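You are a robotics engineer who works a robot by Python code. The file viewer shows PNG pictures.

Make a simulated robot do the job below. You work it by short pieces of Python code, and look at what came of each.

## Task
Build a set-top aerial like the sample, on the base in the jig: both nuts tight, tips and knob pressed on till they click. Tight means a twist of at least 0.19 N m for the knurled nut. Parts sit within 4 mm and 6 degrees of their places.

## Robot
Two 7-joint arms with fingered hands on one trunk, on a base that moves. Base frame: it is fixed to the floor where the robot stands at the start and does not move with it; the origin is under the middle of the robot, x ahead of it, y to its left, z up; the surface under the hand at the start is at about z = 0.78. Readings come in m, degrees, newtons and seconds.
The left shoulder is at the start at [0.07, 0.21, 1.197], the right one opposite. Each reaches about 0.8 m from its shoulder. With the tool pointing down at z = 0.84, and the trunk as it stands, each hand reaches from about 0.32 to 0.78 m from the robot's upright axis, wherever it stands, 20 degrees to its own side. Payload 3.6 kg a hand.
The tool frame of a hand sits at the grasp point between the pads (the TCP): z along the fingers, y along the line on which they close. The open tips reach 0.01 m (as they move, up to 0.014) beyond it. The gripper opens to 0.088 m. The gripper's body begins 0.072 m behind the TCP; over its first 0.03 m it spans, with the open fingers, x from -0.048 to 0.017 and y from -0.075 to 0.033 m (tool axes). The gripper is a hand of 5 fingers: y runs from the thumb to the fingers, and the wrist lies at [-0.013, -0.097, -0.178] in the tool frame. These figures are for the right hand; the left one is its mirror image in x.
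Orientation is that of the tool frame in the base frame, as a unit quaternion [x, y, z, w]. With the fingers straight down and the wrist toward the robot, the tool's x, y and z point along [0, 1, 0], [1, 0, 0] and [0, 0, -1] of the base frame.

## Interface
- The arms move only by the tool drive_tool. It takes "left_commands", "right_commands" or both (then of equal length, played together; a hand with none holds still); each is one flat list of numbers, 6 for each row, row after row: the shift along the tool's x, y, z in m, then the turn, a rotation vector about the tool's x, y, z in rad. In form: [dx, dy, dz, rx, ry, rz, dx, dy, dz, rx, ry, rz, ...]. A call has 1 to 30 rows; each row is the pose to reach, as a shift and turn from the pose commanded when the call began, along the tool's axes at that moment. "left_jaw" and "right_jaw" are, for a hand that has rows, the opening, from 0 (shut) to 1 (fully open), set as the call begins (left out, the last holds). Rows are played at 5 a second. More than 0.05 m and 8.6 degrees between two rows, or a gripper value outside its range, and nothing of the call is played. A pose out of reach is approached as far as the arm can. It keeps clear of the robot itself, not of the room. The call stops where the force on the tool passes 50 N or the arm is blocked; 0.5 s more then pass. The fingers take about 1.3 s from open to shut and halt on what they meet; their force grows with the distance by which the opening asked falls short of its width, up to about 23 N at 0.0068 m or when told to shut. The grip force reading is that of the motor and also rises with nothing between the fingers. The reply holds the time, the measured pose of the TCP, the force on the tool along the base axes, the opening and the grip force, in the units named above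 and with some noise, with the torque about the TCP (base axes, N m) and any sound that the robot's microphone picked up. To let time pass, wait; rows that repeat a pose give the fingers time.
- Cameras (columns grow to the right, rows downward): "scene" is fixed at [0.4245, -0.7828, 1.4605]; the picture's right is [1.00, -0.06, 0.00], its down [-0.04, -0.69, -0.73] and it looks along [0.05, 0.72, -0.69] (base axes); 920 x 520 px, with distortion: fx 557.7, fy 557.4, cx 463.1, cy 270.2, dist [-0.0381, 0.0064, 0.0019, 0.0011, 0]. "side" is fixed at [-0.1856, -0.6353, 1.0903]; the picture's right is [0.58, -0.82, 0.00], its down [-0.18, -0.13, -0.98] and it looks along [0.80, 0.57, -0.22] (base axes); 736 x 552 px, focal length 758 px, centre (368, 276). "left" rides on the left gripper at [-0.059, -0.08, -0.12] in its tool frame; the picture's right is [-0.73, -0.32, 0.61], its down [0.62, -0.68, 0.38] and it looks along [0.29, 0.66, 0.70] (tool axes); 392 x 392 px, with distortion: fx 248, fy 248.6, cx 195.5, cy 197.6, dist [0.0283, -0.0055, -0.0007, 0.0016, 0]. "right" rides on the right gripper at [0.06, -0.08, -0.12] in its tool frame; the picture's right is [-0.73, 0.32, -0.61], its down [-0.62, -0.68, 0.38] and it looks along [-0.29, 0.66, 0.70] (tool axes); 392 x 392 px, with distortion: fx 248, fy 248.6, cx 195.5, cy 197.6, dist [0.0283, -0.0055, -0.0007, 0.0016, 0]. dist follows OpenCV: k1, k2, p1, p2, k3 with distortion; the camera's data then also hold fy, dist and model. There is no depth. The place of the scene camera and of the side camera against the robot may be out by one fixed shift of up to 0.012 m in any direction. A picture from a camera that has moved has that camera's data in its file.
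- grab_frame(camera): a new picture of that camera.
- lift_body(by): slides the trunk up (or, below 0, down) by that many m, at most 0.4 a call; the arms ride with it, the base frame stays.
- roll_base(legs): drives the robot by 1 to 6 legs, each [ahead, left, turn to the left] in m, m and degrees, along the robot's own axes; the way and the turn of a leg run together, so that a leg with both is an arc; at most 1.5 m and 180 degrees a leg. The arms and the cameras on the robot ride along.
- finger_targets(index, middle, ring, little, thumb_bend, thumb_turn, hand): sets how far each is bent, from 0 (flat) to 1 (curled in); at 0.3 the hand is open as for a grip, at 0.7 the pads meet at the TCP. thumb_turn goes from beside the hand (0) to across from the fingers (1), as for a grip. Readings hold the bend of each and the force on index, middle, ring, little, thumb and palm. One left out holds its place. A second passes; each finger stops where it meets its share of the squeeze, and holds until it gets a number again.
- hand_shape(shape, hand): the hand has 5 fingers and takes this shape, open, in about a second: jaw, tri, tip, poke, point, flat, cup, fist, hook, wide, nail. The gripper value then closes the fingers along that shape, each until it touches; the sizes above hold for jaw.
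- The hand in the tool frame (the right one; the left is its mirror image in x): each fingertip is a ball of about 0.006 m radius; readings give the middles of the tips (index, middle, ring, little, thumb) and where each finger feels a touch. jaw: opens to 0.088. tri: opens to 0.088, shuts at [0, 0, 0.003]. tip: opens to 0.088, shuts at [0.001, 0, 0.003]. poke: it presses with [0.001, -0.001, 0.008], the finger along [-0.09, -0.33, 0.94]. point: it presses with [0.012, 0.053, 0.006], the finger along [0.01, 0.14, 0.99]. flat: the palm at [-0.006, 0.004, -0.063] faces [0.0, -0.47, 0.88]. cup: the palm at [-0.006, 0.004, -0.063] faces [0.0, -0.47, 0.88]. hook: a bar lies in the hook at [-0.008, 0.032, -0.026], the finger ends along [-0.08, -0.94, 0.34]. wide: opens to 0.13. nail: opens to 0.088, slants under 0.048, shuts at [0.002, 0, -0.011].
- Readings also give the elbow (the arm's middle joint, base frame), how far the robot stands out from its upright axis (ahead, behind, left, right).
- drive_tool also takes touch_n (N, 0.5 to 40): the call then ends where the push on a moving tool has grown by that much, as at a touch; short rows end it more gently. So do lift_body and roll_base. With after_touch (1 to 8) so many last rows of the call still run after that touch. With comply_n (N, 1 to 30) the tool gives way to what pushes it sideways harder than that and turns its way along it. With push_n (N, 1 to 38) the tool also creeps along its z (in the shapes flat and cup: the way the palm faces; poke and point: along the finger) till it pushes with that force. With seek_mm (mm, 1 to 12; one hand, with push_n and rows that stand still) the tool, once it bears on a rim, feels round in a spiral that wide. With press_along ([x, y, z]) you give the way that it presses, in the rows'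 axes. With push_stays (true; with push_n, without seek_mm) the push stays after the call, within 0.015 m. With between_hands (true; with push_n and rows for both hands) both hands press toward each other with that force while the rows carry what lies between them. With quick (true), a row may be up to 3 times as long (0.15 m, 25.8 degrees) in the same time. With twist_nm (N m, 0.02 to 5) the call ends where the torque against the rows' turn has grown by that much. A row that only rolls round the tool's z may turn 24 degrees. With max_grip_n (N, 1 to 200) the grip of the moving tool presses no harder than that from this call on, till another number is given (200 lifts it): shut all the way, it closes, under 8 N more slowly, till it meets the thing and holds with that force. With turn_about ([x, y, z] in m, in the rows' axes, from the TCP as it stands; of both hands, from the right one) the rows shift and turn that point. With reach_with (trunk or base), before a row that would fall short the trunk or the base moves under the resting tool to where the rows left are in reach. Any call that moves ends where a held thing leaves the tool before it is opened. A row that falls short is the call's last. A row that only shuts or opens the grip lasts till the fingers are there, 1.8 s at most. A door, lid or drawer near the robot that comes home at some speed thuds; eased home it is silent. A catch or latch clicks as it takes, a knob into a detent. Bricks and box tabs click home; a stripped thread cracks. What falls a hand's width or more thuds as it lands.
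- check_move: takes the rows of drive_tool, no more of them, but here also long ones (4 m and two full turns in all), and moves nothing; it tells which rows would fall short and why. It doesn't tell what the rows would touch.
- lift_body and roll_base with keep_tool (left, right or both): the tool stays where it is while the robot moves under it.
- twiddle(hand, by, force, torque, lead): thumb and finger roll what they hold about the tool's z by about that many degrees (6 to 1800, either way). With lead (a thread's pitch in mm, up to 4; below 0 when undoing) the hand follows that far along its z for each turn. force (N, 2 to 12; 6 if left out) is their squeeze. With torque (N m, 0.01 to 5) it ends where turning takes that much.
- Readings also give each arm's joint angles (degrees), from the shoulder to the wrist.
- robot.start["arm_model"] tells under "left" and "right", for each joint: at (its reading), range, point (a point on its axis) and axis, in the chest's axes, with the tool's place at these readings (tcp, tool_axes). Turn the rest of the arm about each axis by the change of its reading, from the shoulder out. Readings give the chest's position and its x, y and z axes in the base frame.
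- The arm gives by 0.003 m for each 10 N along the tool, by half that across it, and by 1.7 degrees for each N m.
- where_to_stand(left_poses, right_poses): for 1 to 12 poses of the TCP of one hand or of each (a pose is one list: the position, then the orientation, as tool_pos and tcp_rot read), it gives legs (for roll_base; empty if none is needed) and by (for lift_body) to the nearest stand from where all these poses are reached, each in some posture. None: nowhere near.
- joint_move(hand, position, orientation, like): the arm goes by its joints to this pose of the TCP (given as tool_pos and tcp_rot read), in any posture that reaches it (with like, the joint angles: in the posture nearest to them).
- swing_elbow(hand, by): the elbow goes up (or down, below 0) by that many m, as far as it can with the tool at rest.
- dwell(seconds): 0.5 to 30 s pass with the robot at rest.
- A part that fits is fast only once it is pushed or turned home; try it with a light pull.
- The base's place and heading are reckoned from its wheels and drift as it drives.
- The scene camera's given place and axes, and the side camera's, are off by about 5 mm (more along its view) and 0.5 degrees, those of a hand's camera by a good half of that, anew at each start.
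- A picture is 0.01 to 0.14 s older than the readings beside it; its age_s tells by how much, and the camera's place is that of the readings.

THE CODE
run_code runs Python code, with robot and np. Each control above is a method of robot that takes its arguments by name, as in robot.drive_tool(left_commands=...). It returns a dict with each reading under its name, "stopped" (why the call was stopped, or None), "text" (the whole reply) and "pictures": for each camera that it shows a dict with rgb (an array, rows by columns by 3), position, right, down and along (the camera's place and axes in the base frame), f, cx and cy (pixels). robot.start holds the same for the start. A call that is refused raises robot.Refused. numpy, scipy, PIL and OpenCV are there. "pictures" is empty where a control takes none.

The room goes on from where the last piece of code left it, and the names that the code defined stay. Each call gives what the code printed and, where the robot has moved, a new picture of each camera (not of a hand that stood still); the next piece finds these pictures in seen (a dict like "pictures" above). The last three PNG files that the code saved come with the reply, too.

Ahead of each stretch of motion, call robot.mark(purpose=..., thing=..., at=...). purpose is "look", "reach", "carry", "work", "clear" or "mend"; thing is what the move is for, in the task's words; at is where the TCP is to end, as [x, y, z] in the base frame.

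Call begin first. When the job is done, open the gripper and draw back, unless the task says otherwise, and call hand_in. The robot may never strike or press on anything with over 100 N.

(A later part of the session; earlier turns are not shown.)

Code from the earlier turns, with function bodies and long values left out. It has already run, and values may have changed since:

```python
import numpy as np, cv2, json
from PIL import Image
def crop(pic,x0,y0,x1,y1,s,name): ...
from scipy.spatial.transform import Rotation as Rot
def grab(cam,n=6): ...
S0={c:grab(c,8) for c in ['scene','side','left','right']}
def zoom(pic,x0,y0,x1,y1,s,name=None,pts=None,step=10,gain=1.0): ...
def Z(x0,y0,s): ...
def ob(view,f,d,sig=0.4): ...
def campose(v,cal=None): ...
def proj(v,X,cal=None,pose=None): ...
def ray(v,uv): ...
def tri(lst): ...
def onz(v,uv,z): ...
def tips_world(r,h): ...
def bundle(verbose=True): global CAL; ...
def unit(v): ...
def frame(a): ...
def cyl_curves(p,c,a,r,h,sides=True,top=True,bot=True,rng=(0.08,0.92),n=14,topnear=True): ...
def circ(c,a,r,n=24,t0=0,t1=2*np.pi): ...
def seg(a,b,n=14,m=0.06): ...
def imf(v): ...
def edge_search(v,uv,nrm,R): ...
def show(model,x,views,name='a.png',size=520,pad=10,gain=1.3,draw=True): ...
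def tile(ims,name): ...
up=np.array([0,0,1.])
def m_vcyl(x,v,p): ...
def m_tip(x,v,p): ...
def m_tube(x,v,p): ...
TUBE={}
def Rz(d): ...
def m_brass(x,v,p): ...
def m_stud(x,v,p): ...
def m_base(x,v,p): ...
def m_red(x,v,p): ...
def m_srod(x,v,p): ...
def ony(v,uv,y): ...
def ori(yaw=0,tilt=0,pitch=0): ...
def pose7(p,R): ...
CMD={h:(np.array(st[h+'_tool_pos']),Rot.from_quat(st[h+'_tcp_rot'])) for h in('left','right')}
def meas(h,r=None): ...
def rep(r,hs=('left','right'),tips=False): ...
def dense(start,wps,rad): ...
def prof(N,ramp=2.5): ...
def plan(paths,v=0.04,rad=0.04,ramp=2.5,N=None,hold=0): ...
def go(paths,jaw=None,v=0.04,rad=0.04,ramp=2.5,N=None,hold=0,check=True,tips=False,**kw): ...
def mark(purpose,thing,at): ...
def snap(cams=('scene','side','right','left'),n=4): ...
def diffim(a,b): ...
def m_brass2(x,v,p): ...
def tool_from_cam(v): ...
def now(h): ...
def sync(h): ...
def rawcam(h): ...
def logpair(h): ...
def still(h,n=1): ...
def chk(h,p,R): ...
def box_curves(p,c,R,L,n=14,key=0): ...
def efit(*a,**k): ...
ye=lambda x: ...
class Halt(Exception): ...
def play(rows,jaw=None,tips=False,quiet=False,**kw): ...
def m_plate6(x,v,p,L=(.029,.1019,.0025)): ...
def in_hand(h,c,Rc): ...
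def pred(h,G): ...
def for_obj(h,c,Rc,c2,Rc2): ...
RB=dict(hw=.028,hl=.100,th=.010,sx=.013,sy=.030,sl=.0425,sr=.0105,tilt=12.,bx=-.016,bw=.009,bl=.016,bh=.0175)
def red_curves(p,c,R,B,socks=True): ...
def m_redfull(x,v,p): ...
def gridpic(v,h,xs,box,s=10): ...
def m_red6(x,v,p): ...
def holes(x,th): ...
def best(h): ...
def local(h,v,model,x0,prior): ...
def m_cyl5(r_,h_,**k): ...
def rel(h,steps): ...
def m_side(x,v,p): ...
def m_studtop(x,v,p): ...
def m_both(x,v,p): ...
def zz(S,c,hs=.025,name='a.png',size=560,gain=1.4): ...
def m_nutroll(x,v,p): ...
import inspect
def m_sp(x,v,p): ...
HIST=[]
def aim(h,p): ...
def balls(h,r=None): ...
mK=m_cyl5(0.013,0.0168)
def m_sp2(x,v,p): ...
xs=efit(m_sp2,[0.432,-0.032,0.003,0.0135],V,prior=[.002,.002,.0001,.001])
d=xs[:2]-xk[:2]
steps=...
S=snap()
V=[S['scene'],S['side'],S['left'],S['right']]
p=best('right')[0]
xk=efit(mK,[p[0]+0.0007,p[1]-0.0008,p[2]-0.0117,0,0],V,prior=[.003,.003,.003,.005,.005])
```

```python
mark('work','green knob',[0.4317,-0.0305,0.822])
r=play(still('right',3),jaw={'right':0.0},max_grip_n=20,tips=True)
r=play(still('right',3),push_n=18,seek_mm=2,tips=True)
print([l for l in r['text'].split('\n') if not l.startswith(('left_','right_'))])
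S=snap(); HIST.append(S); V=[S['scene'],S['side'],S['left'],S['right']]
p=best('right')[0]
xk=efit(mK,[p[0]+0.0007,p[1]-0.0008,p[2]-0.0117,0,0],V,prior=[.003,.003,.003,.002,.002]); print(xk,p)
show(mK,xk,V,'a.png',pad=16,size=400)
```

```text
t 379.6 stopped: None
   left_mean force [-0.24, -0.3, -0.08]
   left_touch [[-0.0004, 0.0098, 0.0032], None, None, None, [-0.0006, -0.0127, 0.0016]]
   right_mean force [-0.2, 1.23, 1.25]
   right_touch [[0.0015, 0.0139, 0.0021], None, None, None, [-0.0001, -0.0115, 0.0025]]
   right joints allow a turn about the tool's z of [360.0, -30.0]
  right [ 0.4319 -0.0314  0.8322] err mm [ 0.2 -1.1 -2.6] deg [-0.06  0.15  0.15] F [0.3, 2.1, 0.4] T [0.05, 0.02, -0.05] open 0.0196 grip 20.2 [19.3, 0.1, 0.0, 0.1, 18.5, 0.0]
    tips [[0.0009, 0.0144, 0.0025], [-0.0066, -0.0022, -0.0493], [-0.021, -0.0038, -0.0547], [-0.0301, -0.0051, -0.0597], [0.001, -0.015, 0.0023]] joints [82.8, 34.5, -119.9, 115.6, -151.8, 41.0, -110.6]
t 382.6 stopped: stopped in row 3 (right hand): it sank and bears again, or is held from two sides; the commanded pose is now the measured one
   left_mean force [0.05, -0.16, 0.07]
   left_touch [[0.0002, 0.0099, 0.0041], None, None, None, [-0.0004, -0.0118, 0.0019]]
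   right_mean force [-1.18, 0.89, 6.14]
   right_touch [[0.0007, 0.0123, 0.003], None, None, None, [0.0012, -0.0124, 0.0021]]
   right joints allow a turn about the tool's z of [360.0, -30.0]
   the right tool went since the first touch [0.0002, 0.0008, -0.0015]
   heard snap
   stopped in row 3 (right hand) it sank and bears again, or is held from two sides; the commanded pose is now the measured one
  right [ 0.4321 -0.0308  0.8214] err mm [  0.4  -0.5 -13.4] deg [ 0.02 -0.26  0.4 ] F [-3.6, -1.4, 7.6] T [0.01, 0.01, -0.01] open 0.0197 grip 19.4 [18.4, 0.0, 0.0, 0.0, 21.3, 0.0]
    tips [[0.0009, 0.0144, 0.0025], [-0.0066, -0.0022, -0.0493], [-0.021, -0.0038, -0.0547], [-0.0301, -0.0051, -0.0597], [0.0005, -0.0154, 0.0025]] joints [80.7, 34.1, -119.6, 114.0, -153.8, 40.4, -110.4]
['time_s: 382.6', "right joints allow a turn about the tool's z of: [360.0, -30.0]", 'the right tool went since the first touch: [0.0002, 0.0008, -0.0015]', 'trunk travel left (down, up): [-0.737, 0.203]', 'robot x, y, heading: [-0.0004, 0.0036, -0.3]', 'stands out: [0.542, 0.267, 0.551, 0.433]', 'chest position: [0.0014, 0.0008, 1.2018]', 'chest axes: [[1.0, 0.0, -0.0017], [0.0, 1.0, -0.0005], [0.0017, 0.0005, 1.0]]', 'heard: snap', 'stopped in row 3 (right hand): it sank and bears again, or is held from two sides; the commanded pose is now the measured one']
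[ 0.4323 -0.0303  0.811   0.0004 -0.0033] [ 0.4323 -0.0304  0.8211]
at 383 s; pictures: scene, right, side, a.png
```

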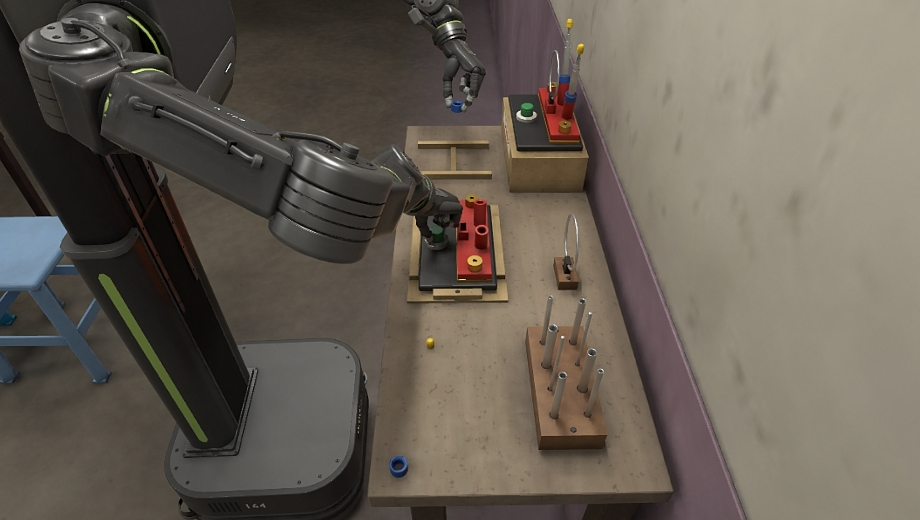

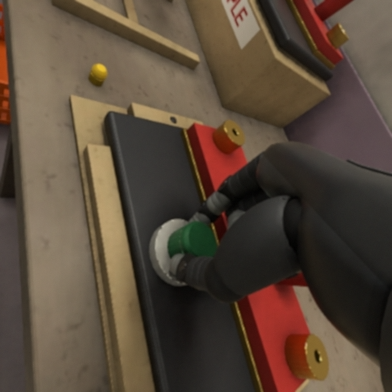

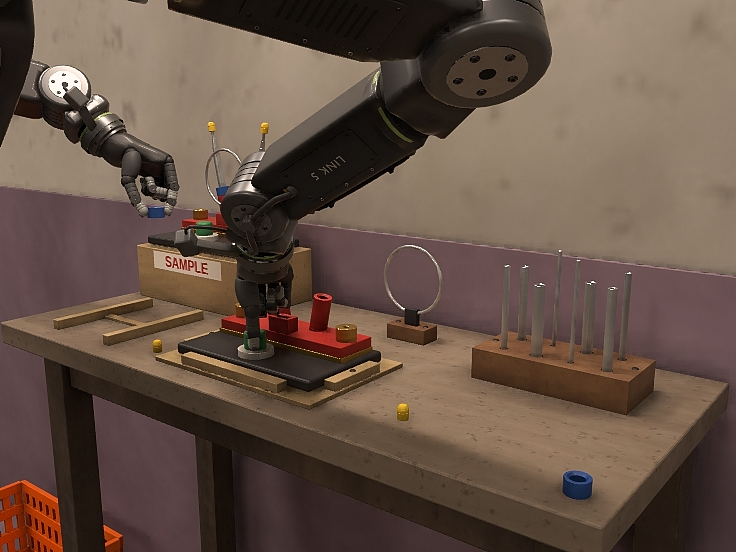

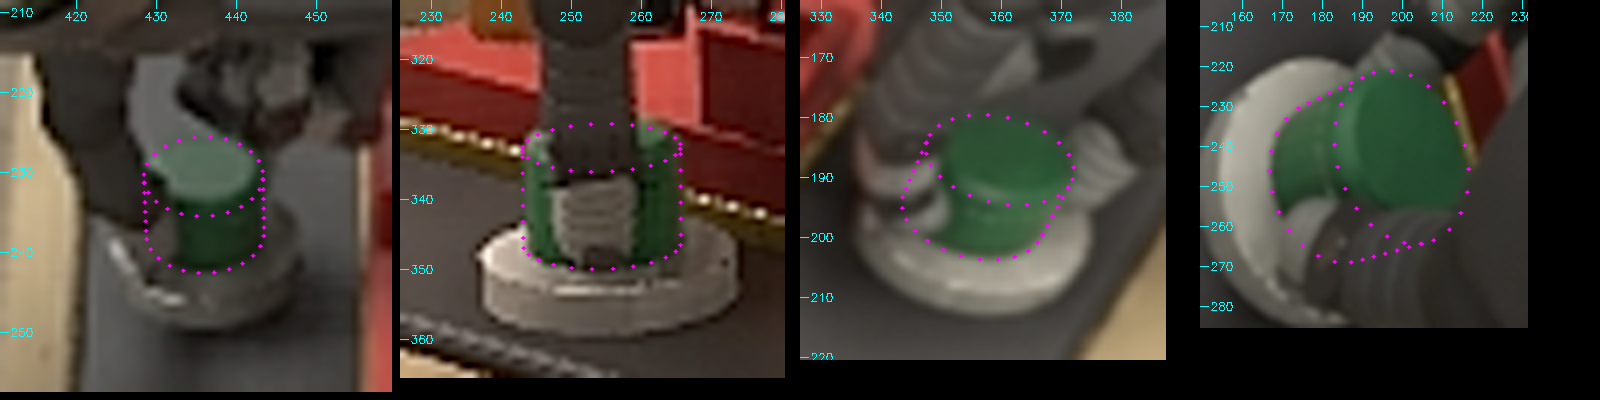

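```python
mark('work','green knob',[0.432,-0.0308,0.824])
r=play(rel('right',[[0,0,0.0007],[0,0,0.0014],[0,0,0.002],[0,0,0.002],[0,0,0.002]]),tips=True)
S=snap(); HIST.append(S); V=[S['scene'],S['side'],S['left'],S['right']]
xk=efit(mK,xk,V,prior=[.003,.003,.003,.002,.002]); print(xk,best('right')[0])
show(mK,xk,V,'a.png',pad=16,size=400)
```

```text
t 383.7 stopped: None
   left_mean force [-0.28, 0.29, 0.18]
   left_touch [[0.0001, 0.0103, 0.0043], None, None, None, [0.0002, -0.012, 0.0019]]
   right_mean force [-1.39, 0.5, 2.88]
   right_touch [[0.001, 0.0124, 0.002], None, None, None, [0.0006, -0.012, 0.0018]]
   right joints allow a turn about the tool's z of [360.0, -30.0]
  right [ 0.4319 -0.0309  0.8218] err mm [-0.2 -0.1 -1.6] deg [0. 0. 0.] F [-1.1, 0.1, 2.2] T [0.02, -0.03, 0.02] open 0.0197 grip 20.5 [19.1, 0.0, 0.1, 0.0, 19.4, 0.0]
    tips [[0.0009, 0.0144, 0.0025], [-0.0066, -0.0022, -0.0493], [-0.021, -0.0038, -0.0547], [-0.0301, -0.0051, -0.0597], [0.0005, -0.0154, 0.0025]] joints [80.7, 34.2, -119.6, 114.3, -153.9, 40.5, -110.4]
[ 0.4328 -0.03    0.8113 -0.0094 -0.0058] [ 0.4321 -0.0304  0.8216]
at 384 s; pictures: scene, side, a.png
```

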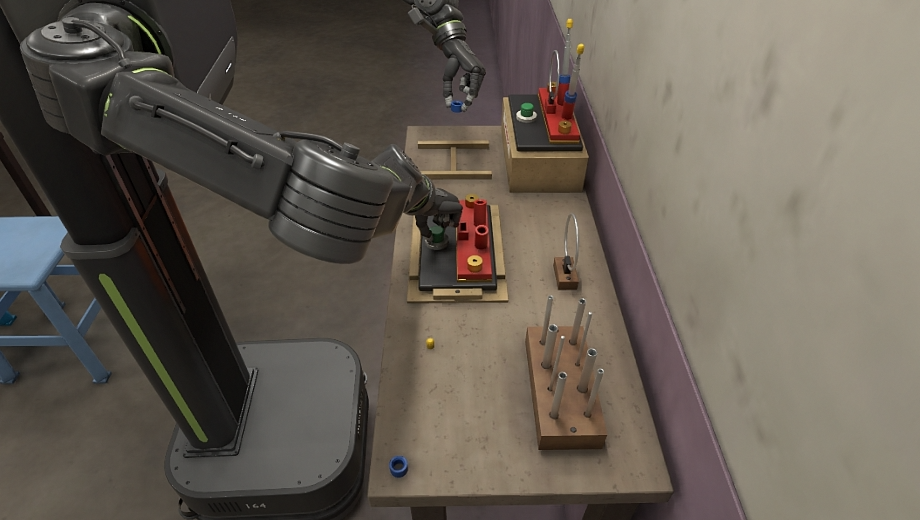

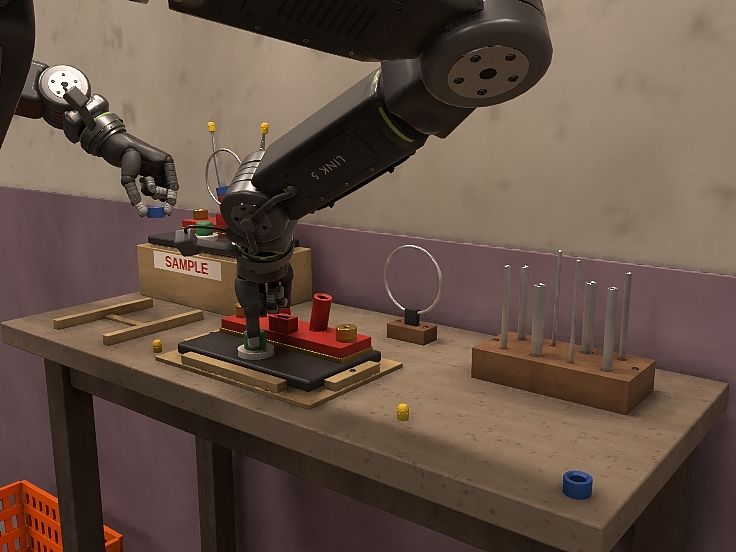

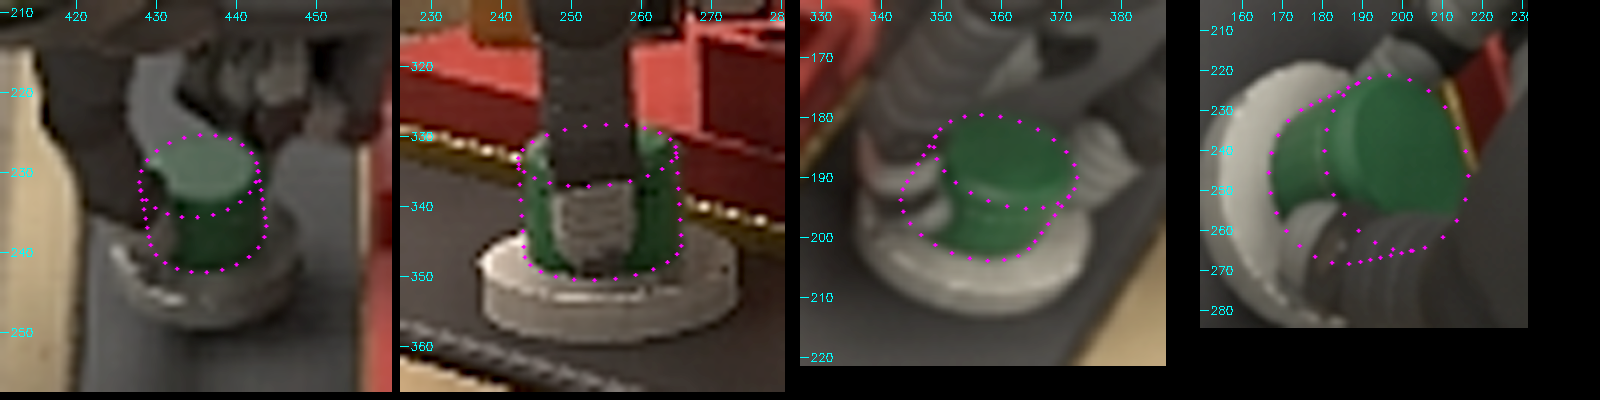

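```python
r=play(rel('right',[[0,0,0.001],[0,0,0.002],[0,0,0.003],[0,0,0.003],[0,0,0.003]]),tips=True)
S=snap(); HIST.append(S); V=[S['scene'],S['side'],S['left'],S['right']]
xk=efit(mK,[0.4323,-0.0305,0.811,0,0],V,prior=[.003,.003,.003,.001,.001]); print(xk,best('right')[0])
show(mK,xk,V,'a.png',pad=16,size=400)
```

```text
t 384.8 stopped: None
   left_mean force [-0.12, -0.27, -0.36]
   left_touch [[0.0, 0.01, 0.0043], None, None, None, [0.0003, -0.0116, 0.0014]]
   right_mean force [-0.14, 0.4, -4.39]
   right_touch [[0.002, 0.0116, 0.0023], None, None, None, [0.0012, -0.012, 0.0003]]
   right joints allow a turn about the tool's z of [360.0, -30.0]
  right [ 0.4323 -0.0307  0.8221] err mm [ 0.2  0.1 -4.3] deg [-0.06  0.15  0.  ] F [-0.1, 0.7, -5.4] T [-0.02, -0.07, -0.02] open 0.0195 grip 20.0 [18.0, 0.0, 0.1, 0.0, 17.5, 0.0]
    tips [[0.0009, 0.0144, 0.0025], [-0.0066, -0.0022, -0.0493], [-0.021, -0.0038, -0.0547], [-0.0301, -0.0051, -0.0597], [0.0005, -0.0154, 0.0025]] joints [80.9, 34.4, -119.6, 114.7, -153.8, 40.7, -110.4]
[ 0.4327 -0.0308  0.8112 -0.0051 -0.0014] [ 0.432  -0.0307  0.8227]
at 385 s; pictures: scene, side, a.png
```

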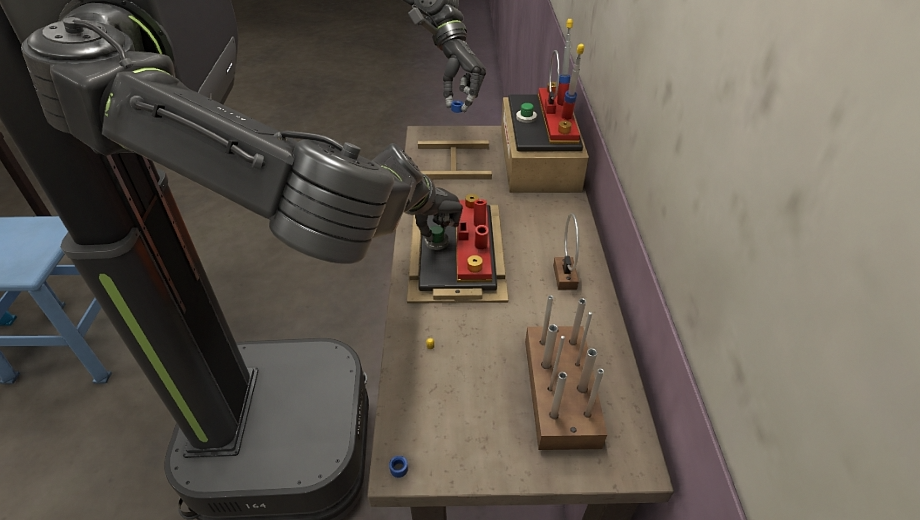

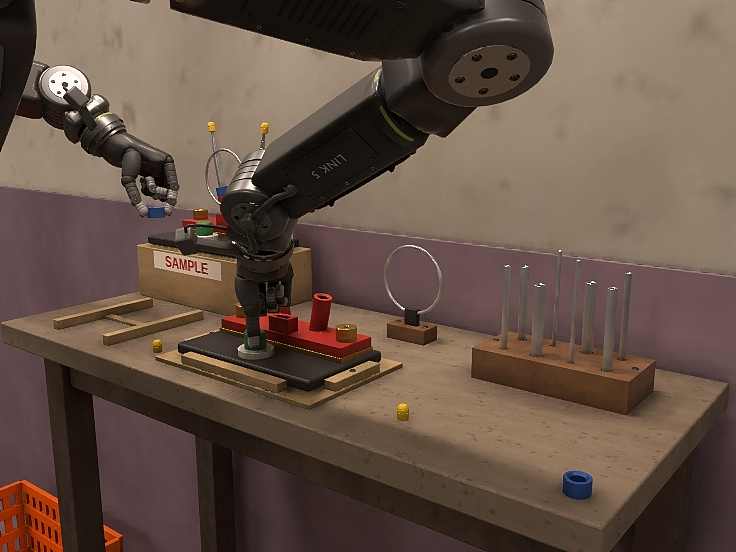

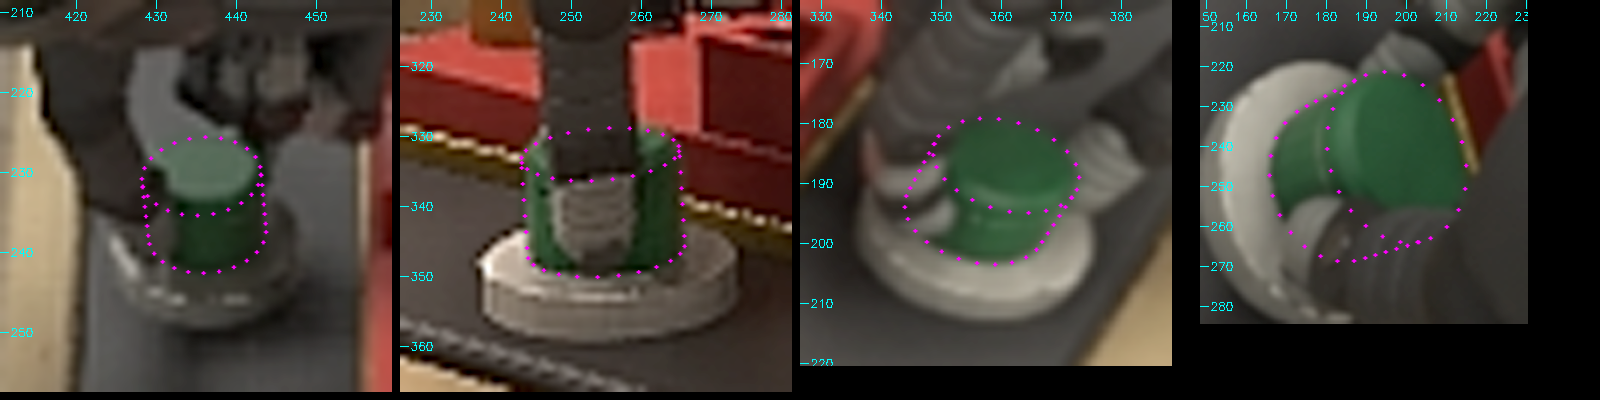

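```python
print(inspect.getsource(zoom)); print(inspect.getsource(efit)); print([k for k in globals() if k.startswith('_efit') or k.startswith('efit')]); print(RB); print(TUBE)
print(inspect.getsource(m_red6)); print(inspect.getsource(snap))
ims=[]
v=HIST[0]['left']
Sx=snap(['scene','side','left'],n=8)
a=zoom(Sx['side'],190,110,290,245,6); b=zoom(Sx['scene'],540,10,600,145,6); c=zoom(Sx['left'],270,115,350,195,8)
tile([a,b,c],'a.png')
a=zoom(Sx['scene'],530,285,620,425,6); b=zoom(Sx['side'],490,240,640,380,6)
tile([a,b],'b.png')
```

```text
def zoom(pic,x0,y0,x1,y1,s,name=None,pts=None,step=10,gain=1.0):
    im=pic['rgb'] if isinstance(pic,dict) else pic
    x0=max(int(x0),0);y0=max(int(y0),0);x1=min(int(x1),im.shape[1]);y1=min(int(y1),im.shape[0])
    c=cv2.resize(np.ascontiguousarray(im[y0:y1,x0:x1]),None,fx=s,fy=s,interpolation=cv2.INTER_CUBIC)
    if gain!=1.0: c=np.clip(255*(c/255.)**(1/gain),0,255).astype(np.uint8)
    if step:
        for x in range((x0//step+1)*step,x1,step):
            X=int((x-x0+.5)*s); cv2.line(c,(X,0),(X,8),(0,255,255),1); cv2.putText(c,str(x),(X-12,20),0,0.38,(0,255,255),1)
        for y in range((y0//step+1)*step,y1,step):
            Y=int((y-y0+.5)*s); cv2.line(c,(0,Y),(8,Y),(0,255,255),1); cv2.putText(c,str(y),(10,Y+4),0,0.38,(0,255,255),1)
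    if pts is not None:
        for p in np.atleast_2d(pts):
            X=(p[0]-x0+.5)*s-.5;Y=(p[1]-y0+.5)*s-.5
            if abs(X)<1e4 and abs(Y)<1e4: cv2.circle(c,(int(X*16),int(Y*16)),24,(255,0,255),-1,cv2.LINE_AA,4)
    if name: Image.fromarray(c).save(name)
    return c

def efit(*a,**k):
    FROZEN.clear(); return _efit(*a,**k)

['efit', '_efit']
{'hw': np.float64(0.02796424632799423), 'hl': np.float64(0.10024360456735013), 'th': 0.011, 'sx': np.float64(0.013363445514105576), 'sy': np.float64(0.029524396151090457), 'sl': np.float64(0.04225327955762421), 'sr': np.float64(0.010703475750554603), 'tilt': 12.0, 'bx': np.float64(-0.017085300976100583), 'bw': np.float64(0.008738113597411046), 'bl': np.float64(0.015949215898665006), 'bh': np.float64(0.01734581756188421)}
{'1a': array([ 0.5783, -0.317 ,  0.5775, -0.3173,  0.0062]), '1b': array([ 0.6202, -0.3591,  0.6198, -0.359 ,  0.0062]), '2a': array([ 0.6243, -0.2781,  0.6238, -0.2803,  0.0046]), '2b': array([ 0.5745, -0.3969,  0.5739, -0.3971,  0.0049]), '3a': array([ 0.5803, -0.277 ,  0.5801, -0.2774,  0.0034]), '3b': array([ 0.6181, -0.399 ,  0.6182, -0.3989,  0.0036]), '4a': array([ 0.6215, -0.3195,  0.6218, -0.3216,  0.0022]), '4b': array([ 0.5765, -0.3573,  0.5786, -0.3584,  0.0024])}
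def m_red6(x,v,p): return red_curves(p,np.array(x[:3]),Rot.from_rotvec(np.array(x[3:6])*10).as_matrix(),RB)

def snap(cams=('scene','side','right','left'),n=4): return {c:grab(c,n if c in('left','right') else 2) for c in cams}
at 385 s; pictures: b.png
```

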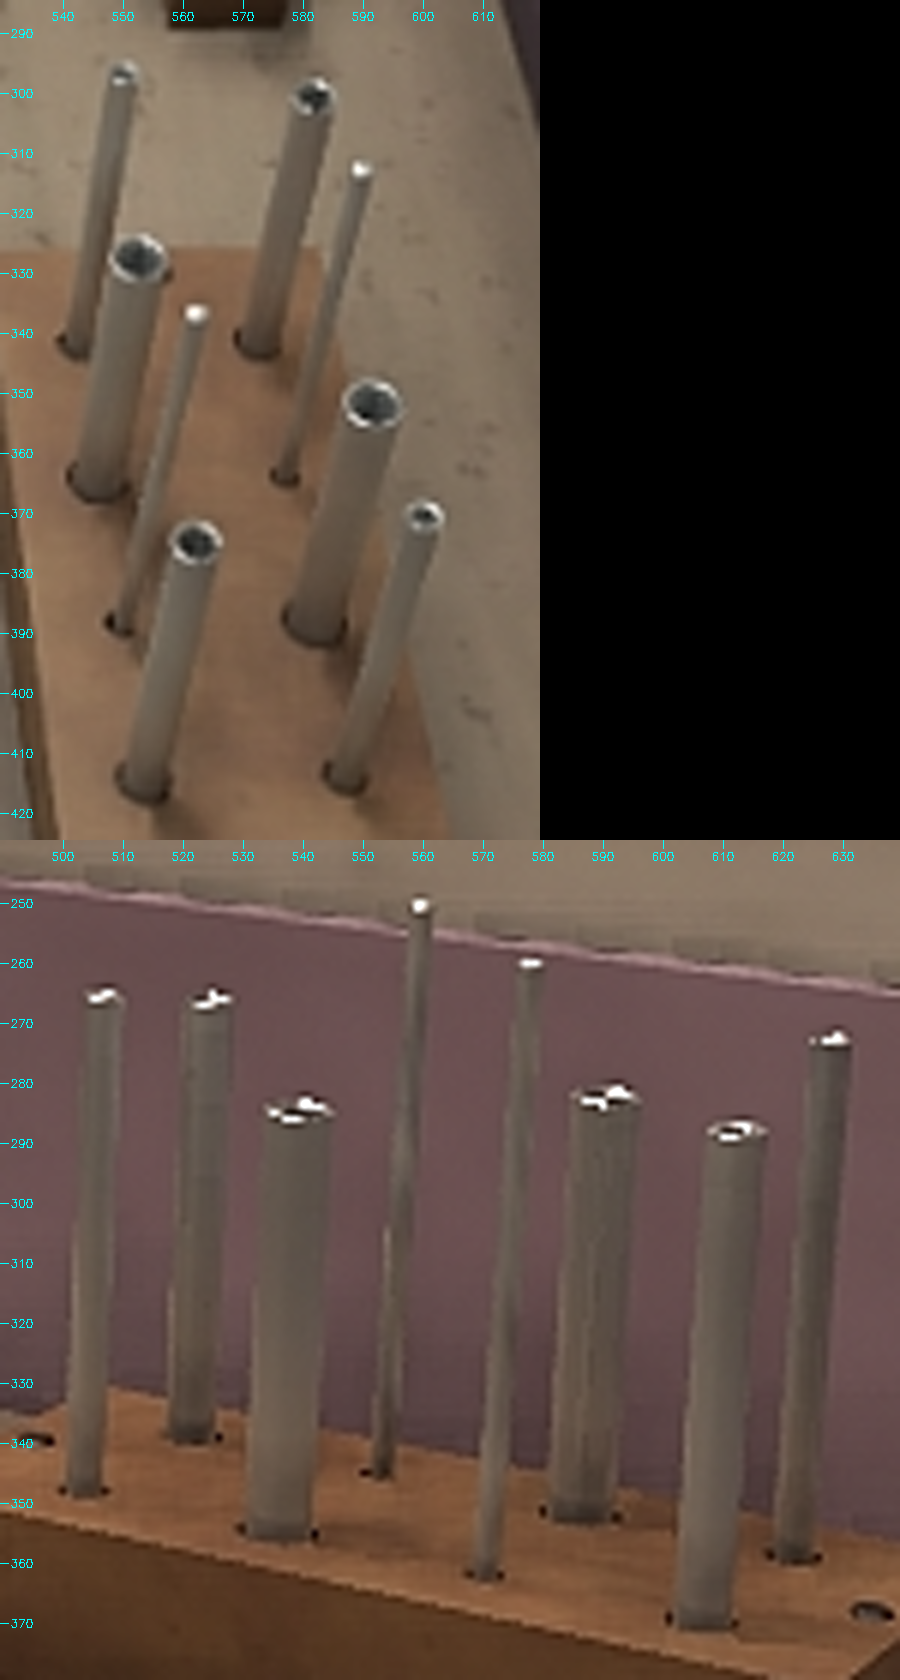

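```python
def hcat(ims,name):
    H=max(i.shape[0] for i in ims); Image.fromarray(np.hstack([np.pad(i,((0,H-i.shape[0]),(0,4),(0,0))) for i in ims]).astype(np.uint8)).save(name)
a=zoom(S0['side'],190,110,290,245,6,gain=1.3); b=zoom(Sx['scene'],540,10,600,145,6,gain=1.3); c=zoom(Sx['left'],270,115,350,195,8,gain=1.3)
hcat([a,b,c],'a.png')
```

```text
at 385 s; pictures: a.png
```

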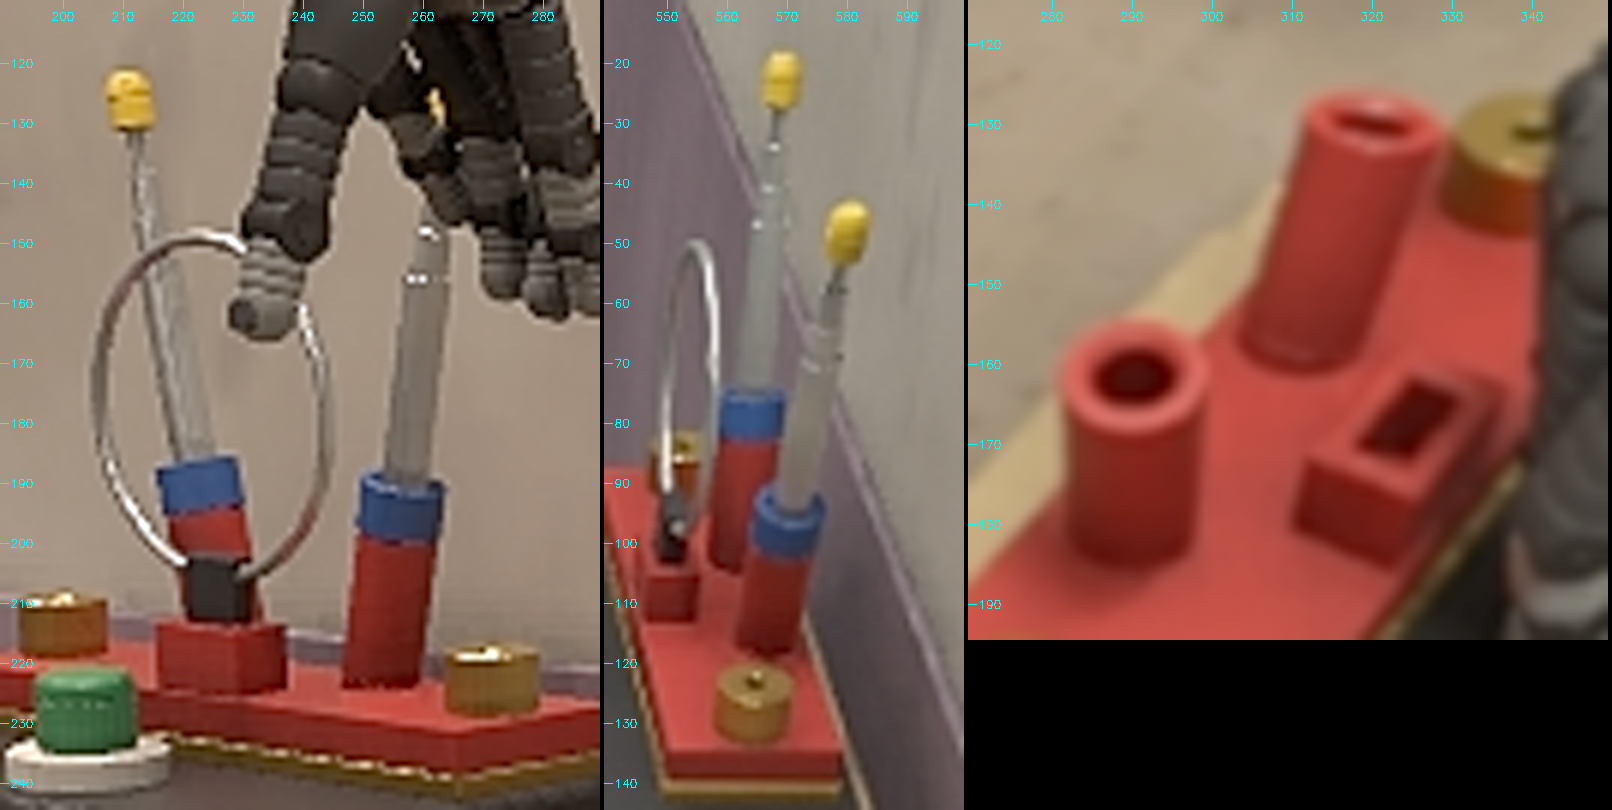

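```python
def handcaps(h,w=0.02):
    """capsules (a,b,r) in the tool frame, tip shape, opening w"""
    s=1 if h=='right' else -1; t=w/2+0.006
    C=[((0,t,0.003),(0,t+0.009,-0.009),0.0062),((0,t+0.009,-0.009),(0.001,0.026+w*0.4,-0.029),0.007),((0.001,0.026+w*0.4,-0.029),(0.005,0.015,-0.066),0.009),
       ((0,-t,0.002),(0,-t-0.011,-0.012),0.0066),((0,-t-0.011,-0.012),(0.001,-0.028-w*0.3,-0.04),0.009),((0.001,-0.028-w*0.3,-0.04),(0.002,-0.028,-0.075),0.016),
       ((-0.007,-0.003,-0.042),(-0.008,0.0,-0.028),0.0065),((-0.008,0.0,-0.028),(-0.009,0.022,-0.025),0.007),((-0.009,0.022,-0.025),(-0.009,0.018,-0.066),0.0085),
       ((-0.021,-0.006,-0.047),(-0.022,-0.002,-0.034),0.0065),((-0.022,-0.002,-0.034),(-0.023,0.019,-0.031),0.007),((-0.023,0.019,-0.031),(-0.023,0.015,-0.068),0.0085),
       ((-0.031,-0.007,-0.052),(-0.034,-0.002,-0.041),0.006),((-0.034,-0.002,-0.041),(-0.036,0.014,-0.040),0.0065),((-0.036,0.014,-0.040),(-0.036,0.008,-0.072),0.008),
       ((0.002,0.008,-0.072),(0.0,-0.05,-0.115),0.018),((-0.032,0.004,-0.075),(-0.026,-0.05,-0.115),0.017),((-0.013,-0.058,-0.125),(-0.013,-0.075,-0.148),0.034),
       ((-0.013,-0.097,-0.178),(-0.013,-0.097,-0.179),0.048),((0.06,-0.08,-0.12),(0.064,-0.09,-0.13),0.019),((0.055,-0.085,-0.13),(0.0,-0.075,-0.14),0.01)]
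    return [(np.array(a)*[s,1,1],np.array(b)*[s,1,1],r_) for a,b,r_ in C]
def draw_caps(v,h,p,R,w,hs=0.09,size=760,c=None):
    po=campose(v); c=p+R.apply([0,-0.02,-0.06]) if c is None else c; u=proj(v,c[None])[0]; f=np.linalg.norm(proj(v,(c+np.cross(unit(c-po[0]),up)*hs/np.linalg.norm(np.cross(unit(c-po[0]),up)))[None])[0]-u)
    s=max(1,int(size/2/f)); x0,y0=max(0,int(u[0]-f)),max(0,int(u[1]-f)); z=zoom(v,x0,y0,u[0]+f,u[1]+f,s,gain=1.6).astype(np.uint8).copy()
    for a,b,r_ in handcaps(h,w):
        for q in(a,b):
            P=p+R.apply(q); U=proj(v,P[None])[0]; rr=r_*v['f']/np.linalg.norm(P-po[0])
            cv2.circle(z,(int((U[0]-x0+.5)*s),int((U[1]-y0+.5)*s)),int(rr*s),(255,0,255),1,cv2.LINE_AA)
    return z
p,R=best('left'); a=draw_caps(Sx['side'],'left',p,R,0.0167); b=draw_caps(Sx['scene'],'left',p,R,0.0167)
hcat([a,b],'a.png')
p,R=best('right'); a=draw_caps(Sx['side'],'right',p,R,0.0195,hs=0.12); b=draw_caps(Sx['scene'],'right',p,R,0.0195)
hcat([a,b],'b.png')
```

```text
at 385 s; pictures: a.png, b.png
```

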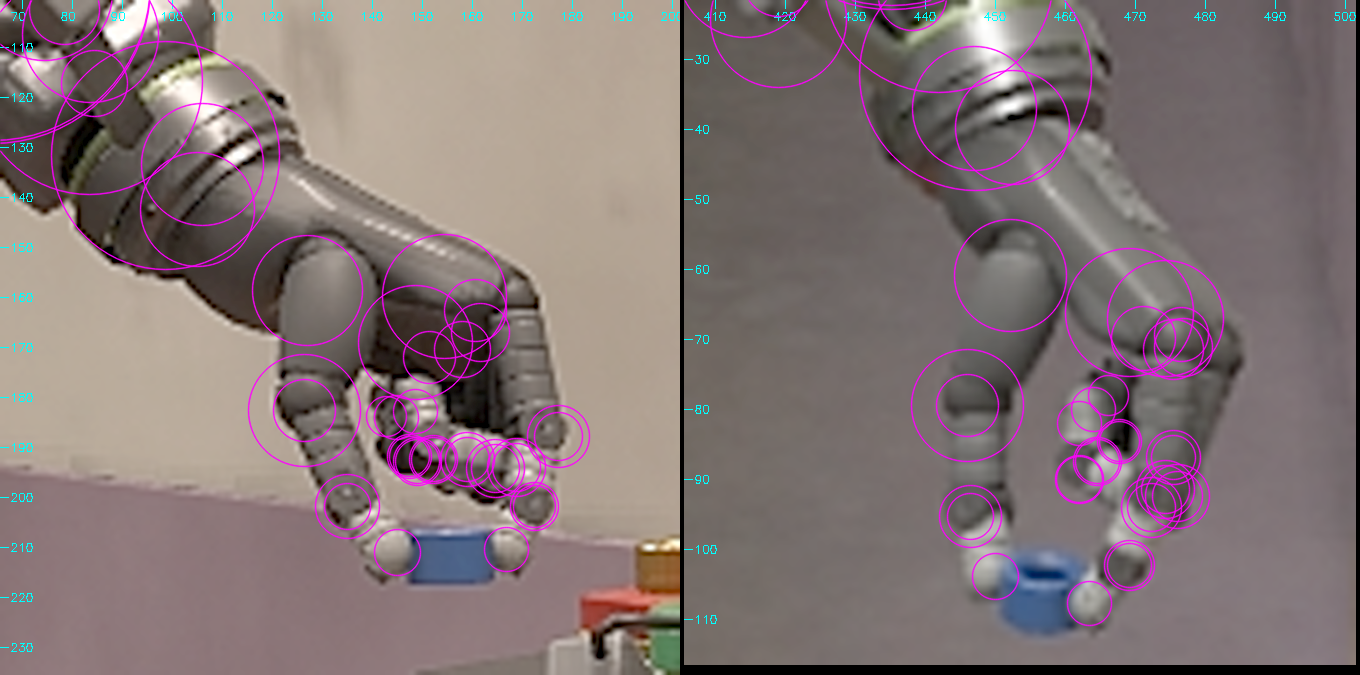

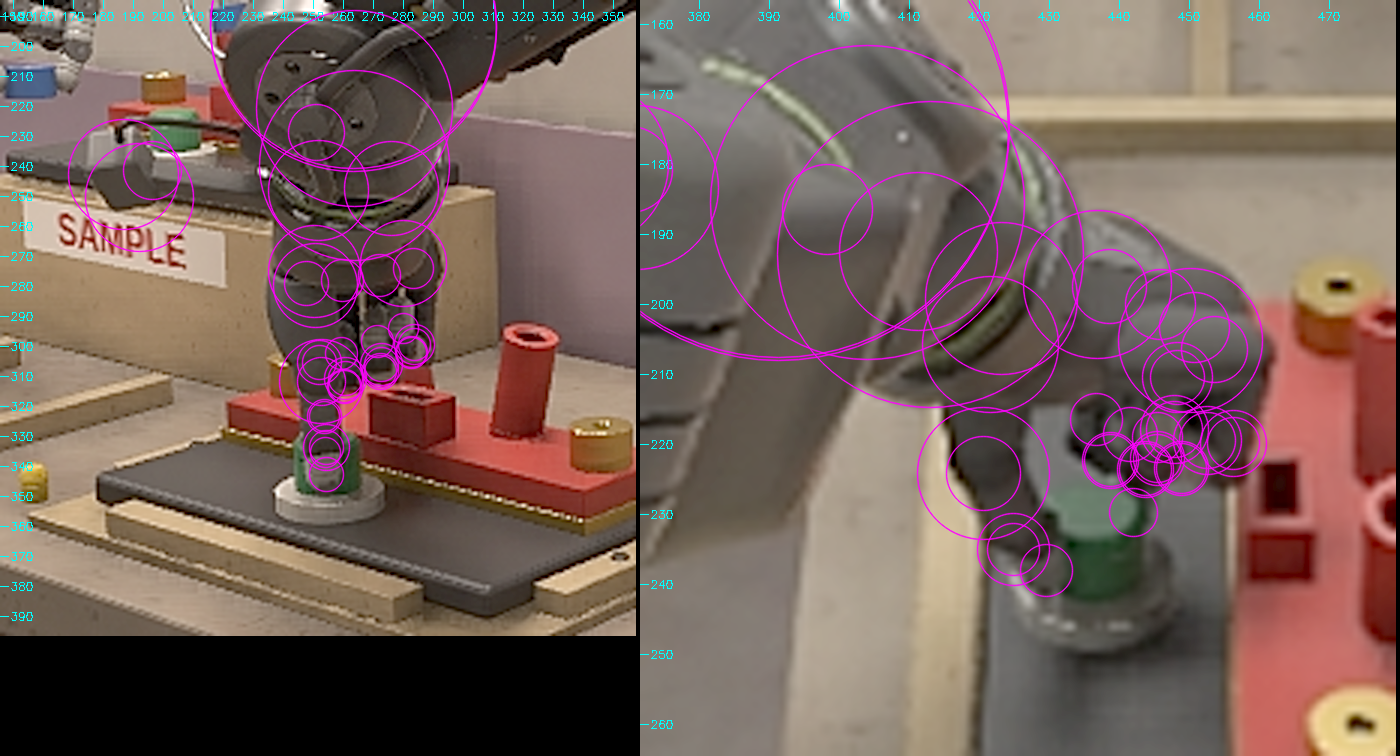

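```python
_hc=handcaps
def handcaps(h,w=0.02):
    C=_hc(h,w); s=1 if h=='right' else -1
    C.append((np.array([0.001*s,0.022+0.4*w,-0.028]),np.array([0.005*s,0.022,-0.068]),0.009)); return C
def segdist(a,b,c,d,n=12):
    t=np.linspace(0,1,n)[:,None]; P=a+(b-a)*t; u=d-c; s=np.clip((P-c)@u/max(u@u,1e-12),0,1)[:,None]; return np.linalg.norm(P-(c+s*u),axis=1).min()
def clear(h,p,R,w,obs,skip=()):
    best_=(9,None,None)
    for i,(a,b,r_) in enumerate(handcaps(h,w)):
        if i in skip: continue
        A=p+R.apply(a);B=p+R.apply(b)
        for k,(c,d,r2) in obs.items():
            x=segdist(A,B,np.array(c),np.array(d))-r_-r2
            if x<best_[0]: best_=(x,i,k)
    return best_
RK={'1a':(0.5777,-0.3172,0.896,.0062),'1b':(0.6199,-0.359,0.896,.0062),'2a':(0.6238,-0.2795,0.9036,.0048),'2b':(0.574,-0.397,0.9037,.0048),'3a':(0.5801,-0.2774,0.9116,.0035),'3b':(0.6181,-0.399,0.9117,.0035),'4a':(0.621,-0.3217,0.9272,.0023),'4b':(0.5785,-0.3583,0.9275,.0023)}
def rackobs(keys): return {k:((RK[k][0],RK[k][1],0.816),RK[k][:3],RK[k][3]) for k in keys}
left_=list(RK)
for k in ['1a','2a','3a','4b','1b','2b','3b','4a']:
    left_.remove(k); print(k)
    for tau in (0,10,20,30):
        row=[]
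        for psi in (0,15,30,45,60,75):
            R=ori(psi,tau); p=np.array(RK[k][:3])-[0,0,0.007]-R.apply([0,0,0.003])
            row.append('%5.1f'%(1000*clear('right',p,R,2*RK[k][3]+0.012,rackobs(left_))[0]) if left_ else '-')
        print('  tau',tau,' '.join(row))
```

```text
1a
  tau 0  -2.0   2.5   5.6   2.9  -3.1  -4.5
  tau 10   2.1  10.6   7.7   7.7   1.8  -3.4
  tau 20   6.7  11.6  11.4   3.8  -3.2  -4.2
  tau 30   9.9   9.9   5.3  -2.0  -7.8  -2.4
2a
  tau 0   3.1   6.4  12.7  13.2   5.2  -1.3
  tau 10   3.0   4.1   9.5  16.6  11.4   3.2
  tau 20   3.4   2.1   5.7  11.1  14.6   7.8
  tau 30   4.2   0.5   1.7   5.0  11.4   9.5
3a
  tau 0  21.8  20.0  20.3  24.8  26.8  31.9
  tau 10  27.4  28.7  30.0  34.3  35.6  37.9
  tau 20  33.4  36.7  39.5  43.2  44.4  41.2
  tau 30  39.5  43.6  48.3  52.1  49.2  44.5
4b
  tau 0  24.1  24.8  23.4  22.7  20.5  19.2
  tau 10  24.1  24.0  22.3  22.9  20.6  19.2
  tau 20  23.9  20.4  20.9  23.0  20.6  19.2
  tau 30  18.8  16.9  19.8  23.0  20.7  19.2
1b
  tau 0  12.0  13.3  16.4  12.6   4.7  -3.7
  tau 10  19.6  18.7  12.2   5.2  -2.1  -9.2
  tau 20  13.5  10.7   4.1  -2.7  -8.3  -8.0
  tau 30   6.4   3.7  -3.5 -10.0  -9.8  -3.7
2b
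  tau 0   5.2   8.9  12.9  11.9  13.0  17.3
  tau 10   6.0  11.3  16.7  17.5  19.8  23.9
  tau 20   7.3  13.4  19.6  23.3  26.3  30.5
  tau 30   8.8  14.8  21.4  25.4  29.6  34.0
3b
  tau 0  68.8  62.4  54.3  46.0  39.1  34.5
  tau 10  60.4  56.0  48.7  41.0  35.2  32.8
  tau 20  48.5  47.6  42.0  36.1  31.7  31.5
  tau 30  36.2  35.7  33.8  31.2  28.8  30.8
4a
  tau 0 - - - - - -
  tau 10 - - - - - -
  tau 20 - - - - - -
  tau 30 - - - - - -
at 385 s; pictures: none, as the robot has not moved
```

```python
OBS={'sockL':((0.5107,-0.006,0.82),(0.511,0.003,0.853),0.013),'sockR':((0.5075,-0.065,0.82),(0.507,-0.074,0.853),0.013),'box':((0.479,-0.044,0.828),(0.480,-0.026,0.828),0.012),
     'nutL':((0.501,0.051,0.822),(0.501,0.051,0.826),0.014),'nutR':((0.492,-0.118,0.822),(0.492,-0.118,0.826),0.014)}
for i in range(12):
    a0,a1=np.radians([30*i,30*i+30]); OBS['ring%d'%i]=((0.649,-0.11+0.042*np.cos(a0),0.858+0.042*np.sin(a0)),(0.649,-0.11+0.042*np.cos(a1),0.858+0.042*np.sin(a1)),0.003)
INRACK=list(RK)
def poses_of(h,rows):
    p,R=CMD[h]; return [(p+R.apply(q[:3]),R*Rot.from_rotvec(q[3:])) for q in rows]
def pathclear(h,path,w,extra={},held=None,skipkeys=(),N=30):
    rows=plan({h:path},N=N)[h]; obs={**OBS,**rackobs(INRACK),**extra}; obs={k:v for k,v in obs.items() if k not in skipkeys}
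    o='left' if h=='right' else 'right'; po,Ro=CMD[o]
    for i,(a,b,r_) in enumerate(handcaps(o,0.02)):
        if i in (0,2,3,5,8,14,15,17,18,19): obs['other%d'%i]=(po+Ro.apply(a),po+Ro.apply(b),r_)
    out=[]
    for j,(p,R) in enumerate(poses_of(h,rows)):
        out.append((*clear(h,p,R,w,obs),j))
        if held is not None:
            for k,(c,d,r2) in obs.items(): out.append((segdist(p+R.apply(held[0]),p+R.apply(held[1]),np.array(c),np.array(d),30)-held[2]-r2,'held',k,j))
    out.sort(key=lambda q:q[0]); seen_=set(); res=[]
    for q in out:
        if q[2] not in seen_: seen_.add(q[2]); res.append((round(q[0]*1000,1),)+q[1:])
    print('clear mm',res[:4])
def pickpose(k,psi,tau,depth=0.007):
    R=ori(psi,tau); return np.array(RK[k][:3])-[0,0,depth]-R.apply([0,-0.0005,0.003]),R
pk,Rk=pickpose('1a',22,15)
hov=pk+[0,0,0.014]
p0,R_=CMD['right']
path=[(p0+[0,-0.003,0.085],ori(42,2),0.05),(np.array([0.555,-0.295,0.965]),ori(24,13),0.05),(hov+[0,0,0.02],Rk,0.015),(hov,Rk)]
pathclear('right',path,0.03)
rows=plan({'right':path},v=0.035); print(len(rows['right']),robot.check_move(right_commands=[float(a) for a in rows['right'].ravel()])['text'][:300])
```

```text
clear mm [(np.float64(9.2), 3, '1a', 29), (np.float64(13.9), 1, 'box', 0), (np.float64(16.1), 1, '4a', 27), (np.float64(27.8), 0, '3a', 25)]
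15 every row is in reach
right fingertips at the last pose, as now bent (base frame): [[0.592, -0.31, 0.9], [0.574, -0.311, 0.952], [0.577, -0.323, 0.962], [0.579, -0.331, 0.968], [0.564, -0.321, 0.901]]
at 385 s; pictures: scene, side
```

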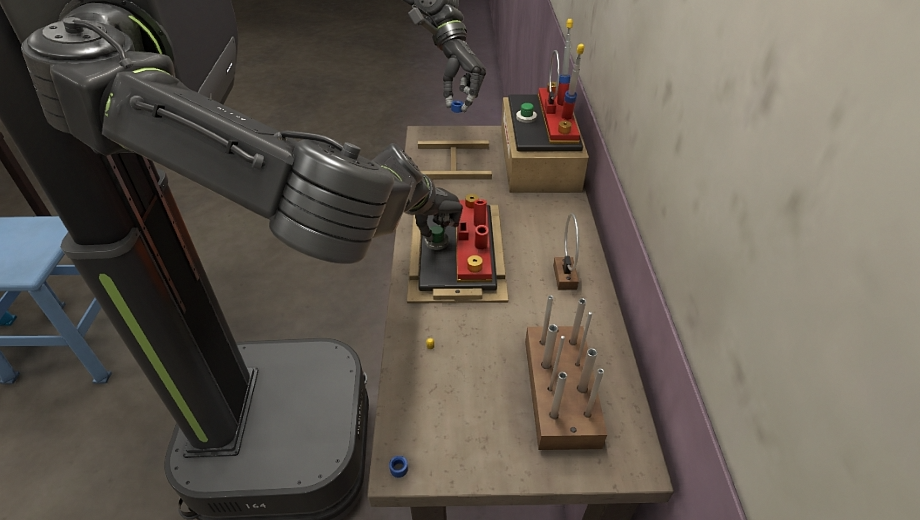

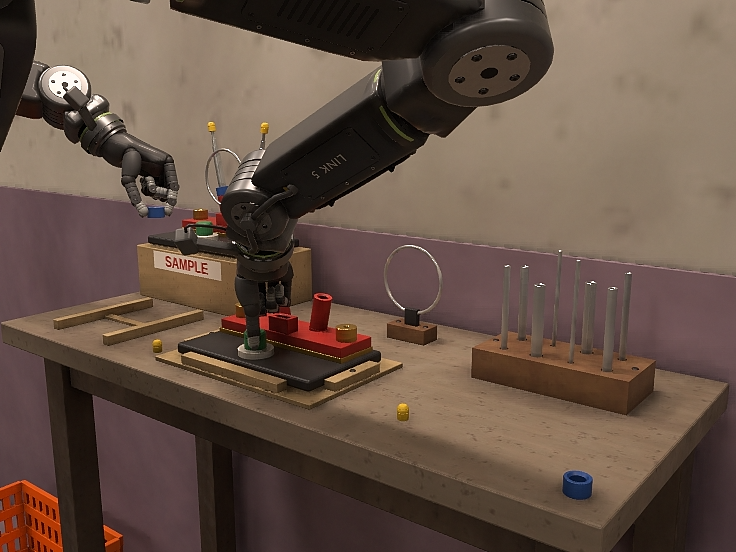

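```python
mark('clear','green knob',[0.432,-0.031,0.826])
r=play(rel('right',[[0,0,-0.001]]*2),jaw={'right':0.032},tips=True)
mark('reach','thick tube for the left rod',hov)
r=go({'right':path},jaw={'right':0.026},v=0.035,tips=True) if False else None
r=go({'right':path},v=0.035,tips=True)
S=snap(); HIST.append(S)
def m_tubetop(r_,z0=0.822):
    def m(x,v,p):
        top=np.array(x[:3]); b=np.array([x[3],x[4],z0]); L=np.linalg.norm(top-b)
        return cyl_curves(p,b,(top-b)/L,r_,L,n=16,bot=False,topnear=False,rng=(0.05,0.96))
    return m
k='1a'; x0=[*RK[k][:3],*RK[k][:2]]
xt=efit(m_tubetop(RK[k][3]),x0,[S['right'],S['side'],S['scene']],prior=[.002,.002,.001,.002,.002]); p,R=best('right'); print(xt,'balls',p+R.apply(balls('right')))
xt2=efit(m_tubetop(RK[k][3]),x0,[S['right']],prior=[.002,.002,.0003,.002,.002]); p,R=now('right'); print(xt2,'balls',p+R.apply(balls('right')))
show(m_tubetop(RK[k][3]),xt,[S['scene'],S['side'],S['right']],'a.png',pad=24,size=600)
```

```text
t 385.8 stopped: None
   left_touch [[0.0004, 0.01, 0.0038], None, None, None, [-0.0006, -0.0121, 0.002]]
   right joints allow a turn about the tool's z of [360.0, -30.0]
  right [ 0.4319 -0.0313  0.8233] err mm [-0.2 -0.5 -2.1] deg [-0.06  0.15  0.  ] F [0.0, 0.6, 0.0] T [-0.01, -0.01, -0.01] open 0.0311 grip 0.0 [0.0, 0.1, 0.0, 0.1, 0.1, 0.0]
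    tips [[0.0015, 0.0224, 0.0041], [-0.0067, -0.0029, -0.0464], [-0.0214, -0.0039, -0.0525], [-0.0311, -0.0055, -0.0575], [-0.0003, -0.0221, 0.0016]] joints [81.0, 34.4, -119.6, 114.6, -153.6, 40.7, -110.5]
t 389.8 stopped: None
   left_touch [[0.0004, 0.0095, 0.0039], None, None, None, [0.0004, -0.0124, 0.0031]]
   right joints allow a turn about the tool's z of [110.0, -10.0]
  right [ 0.5781 -0.3162  0.9017] err mm [ 0.2  0.1 -4.2] deg [ 0.13 -0.18  0.23] F [-0.4, 0.4, -0.2] T [-0.01, -0.03, -0.01] open 0.0326 grip 0.0 [0.0, 0.0, 0.1, 0.1, 0.0, 0.1]
    tips [[0.0001, 0.022, 0.0045], [-0.0074, -0.0032, -0.04], [-0.0208, -0.006, -0.0459], [-0.0295, -0.0065, -0.052], [-0.0001, -0.0231, 0.0019]] joints [97.6, 58.6, -123.4, 98.2, -129.3, 35.2, -141.6]
[ 0.5778 -0.317   0.8948  0.5781 -0.3172] balls [ 0.5777 -0.3168  0.8986]
[ 0.5766 -0.3163  0.896   0.5779 -0.3171] balls [ 0.5774 -0.3164  0.8985]
at 390 s; pictures: scene, right, side, a.png
```

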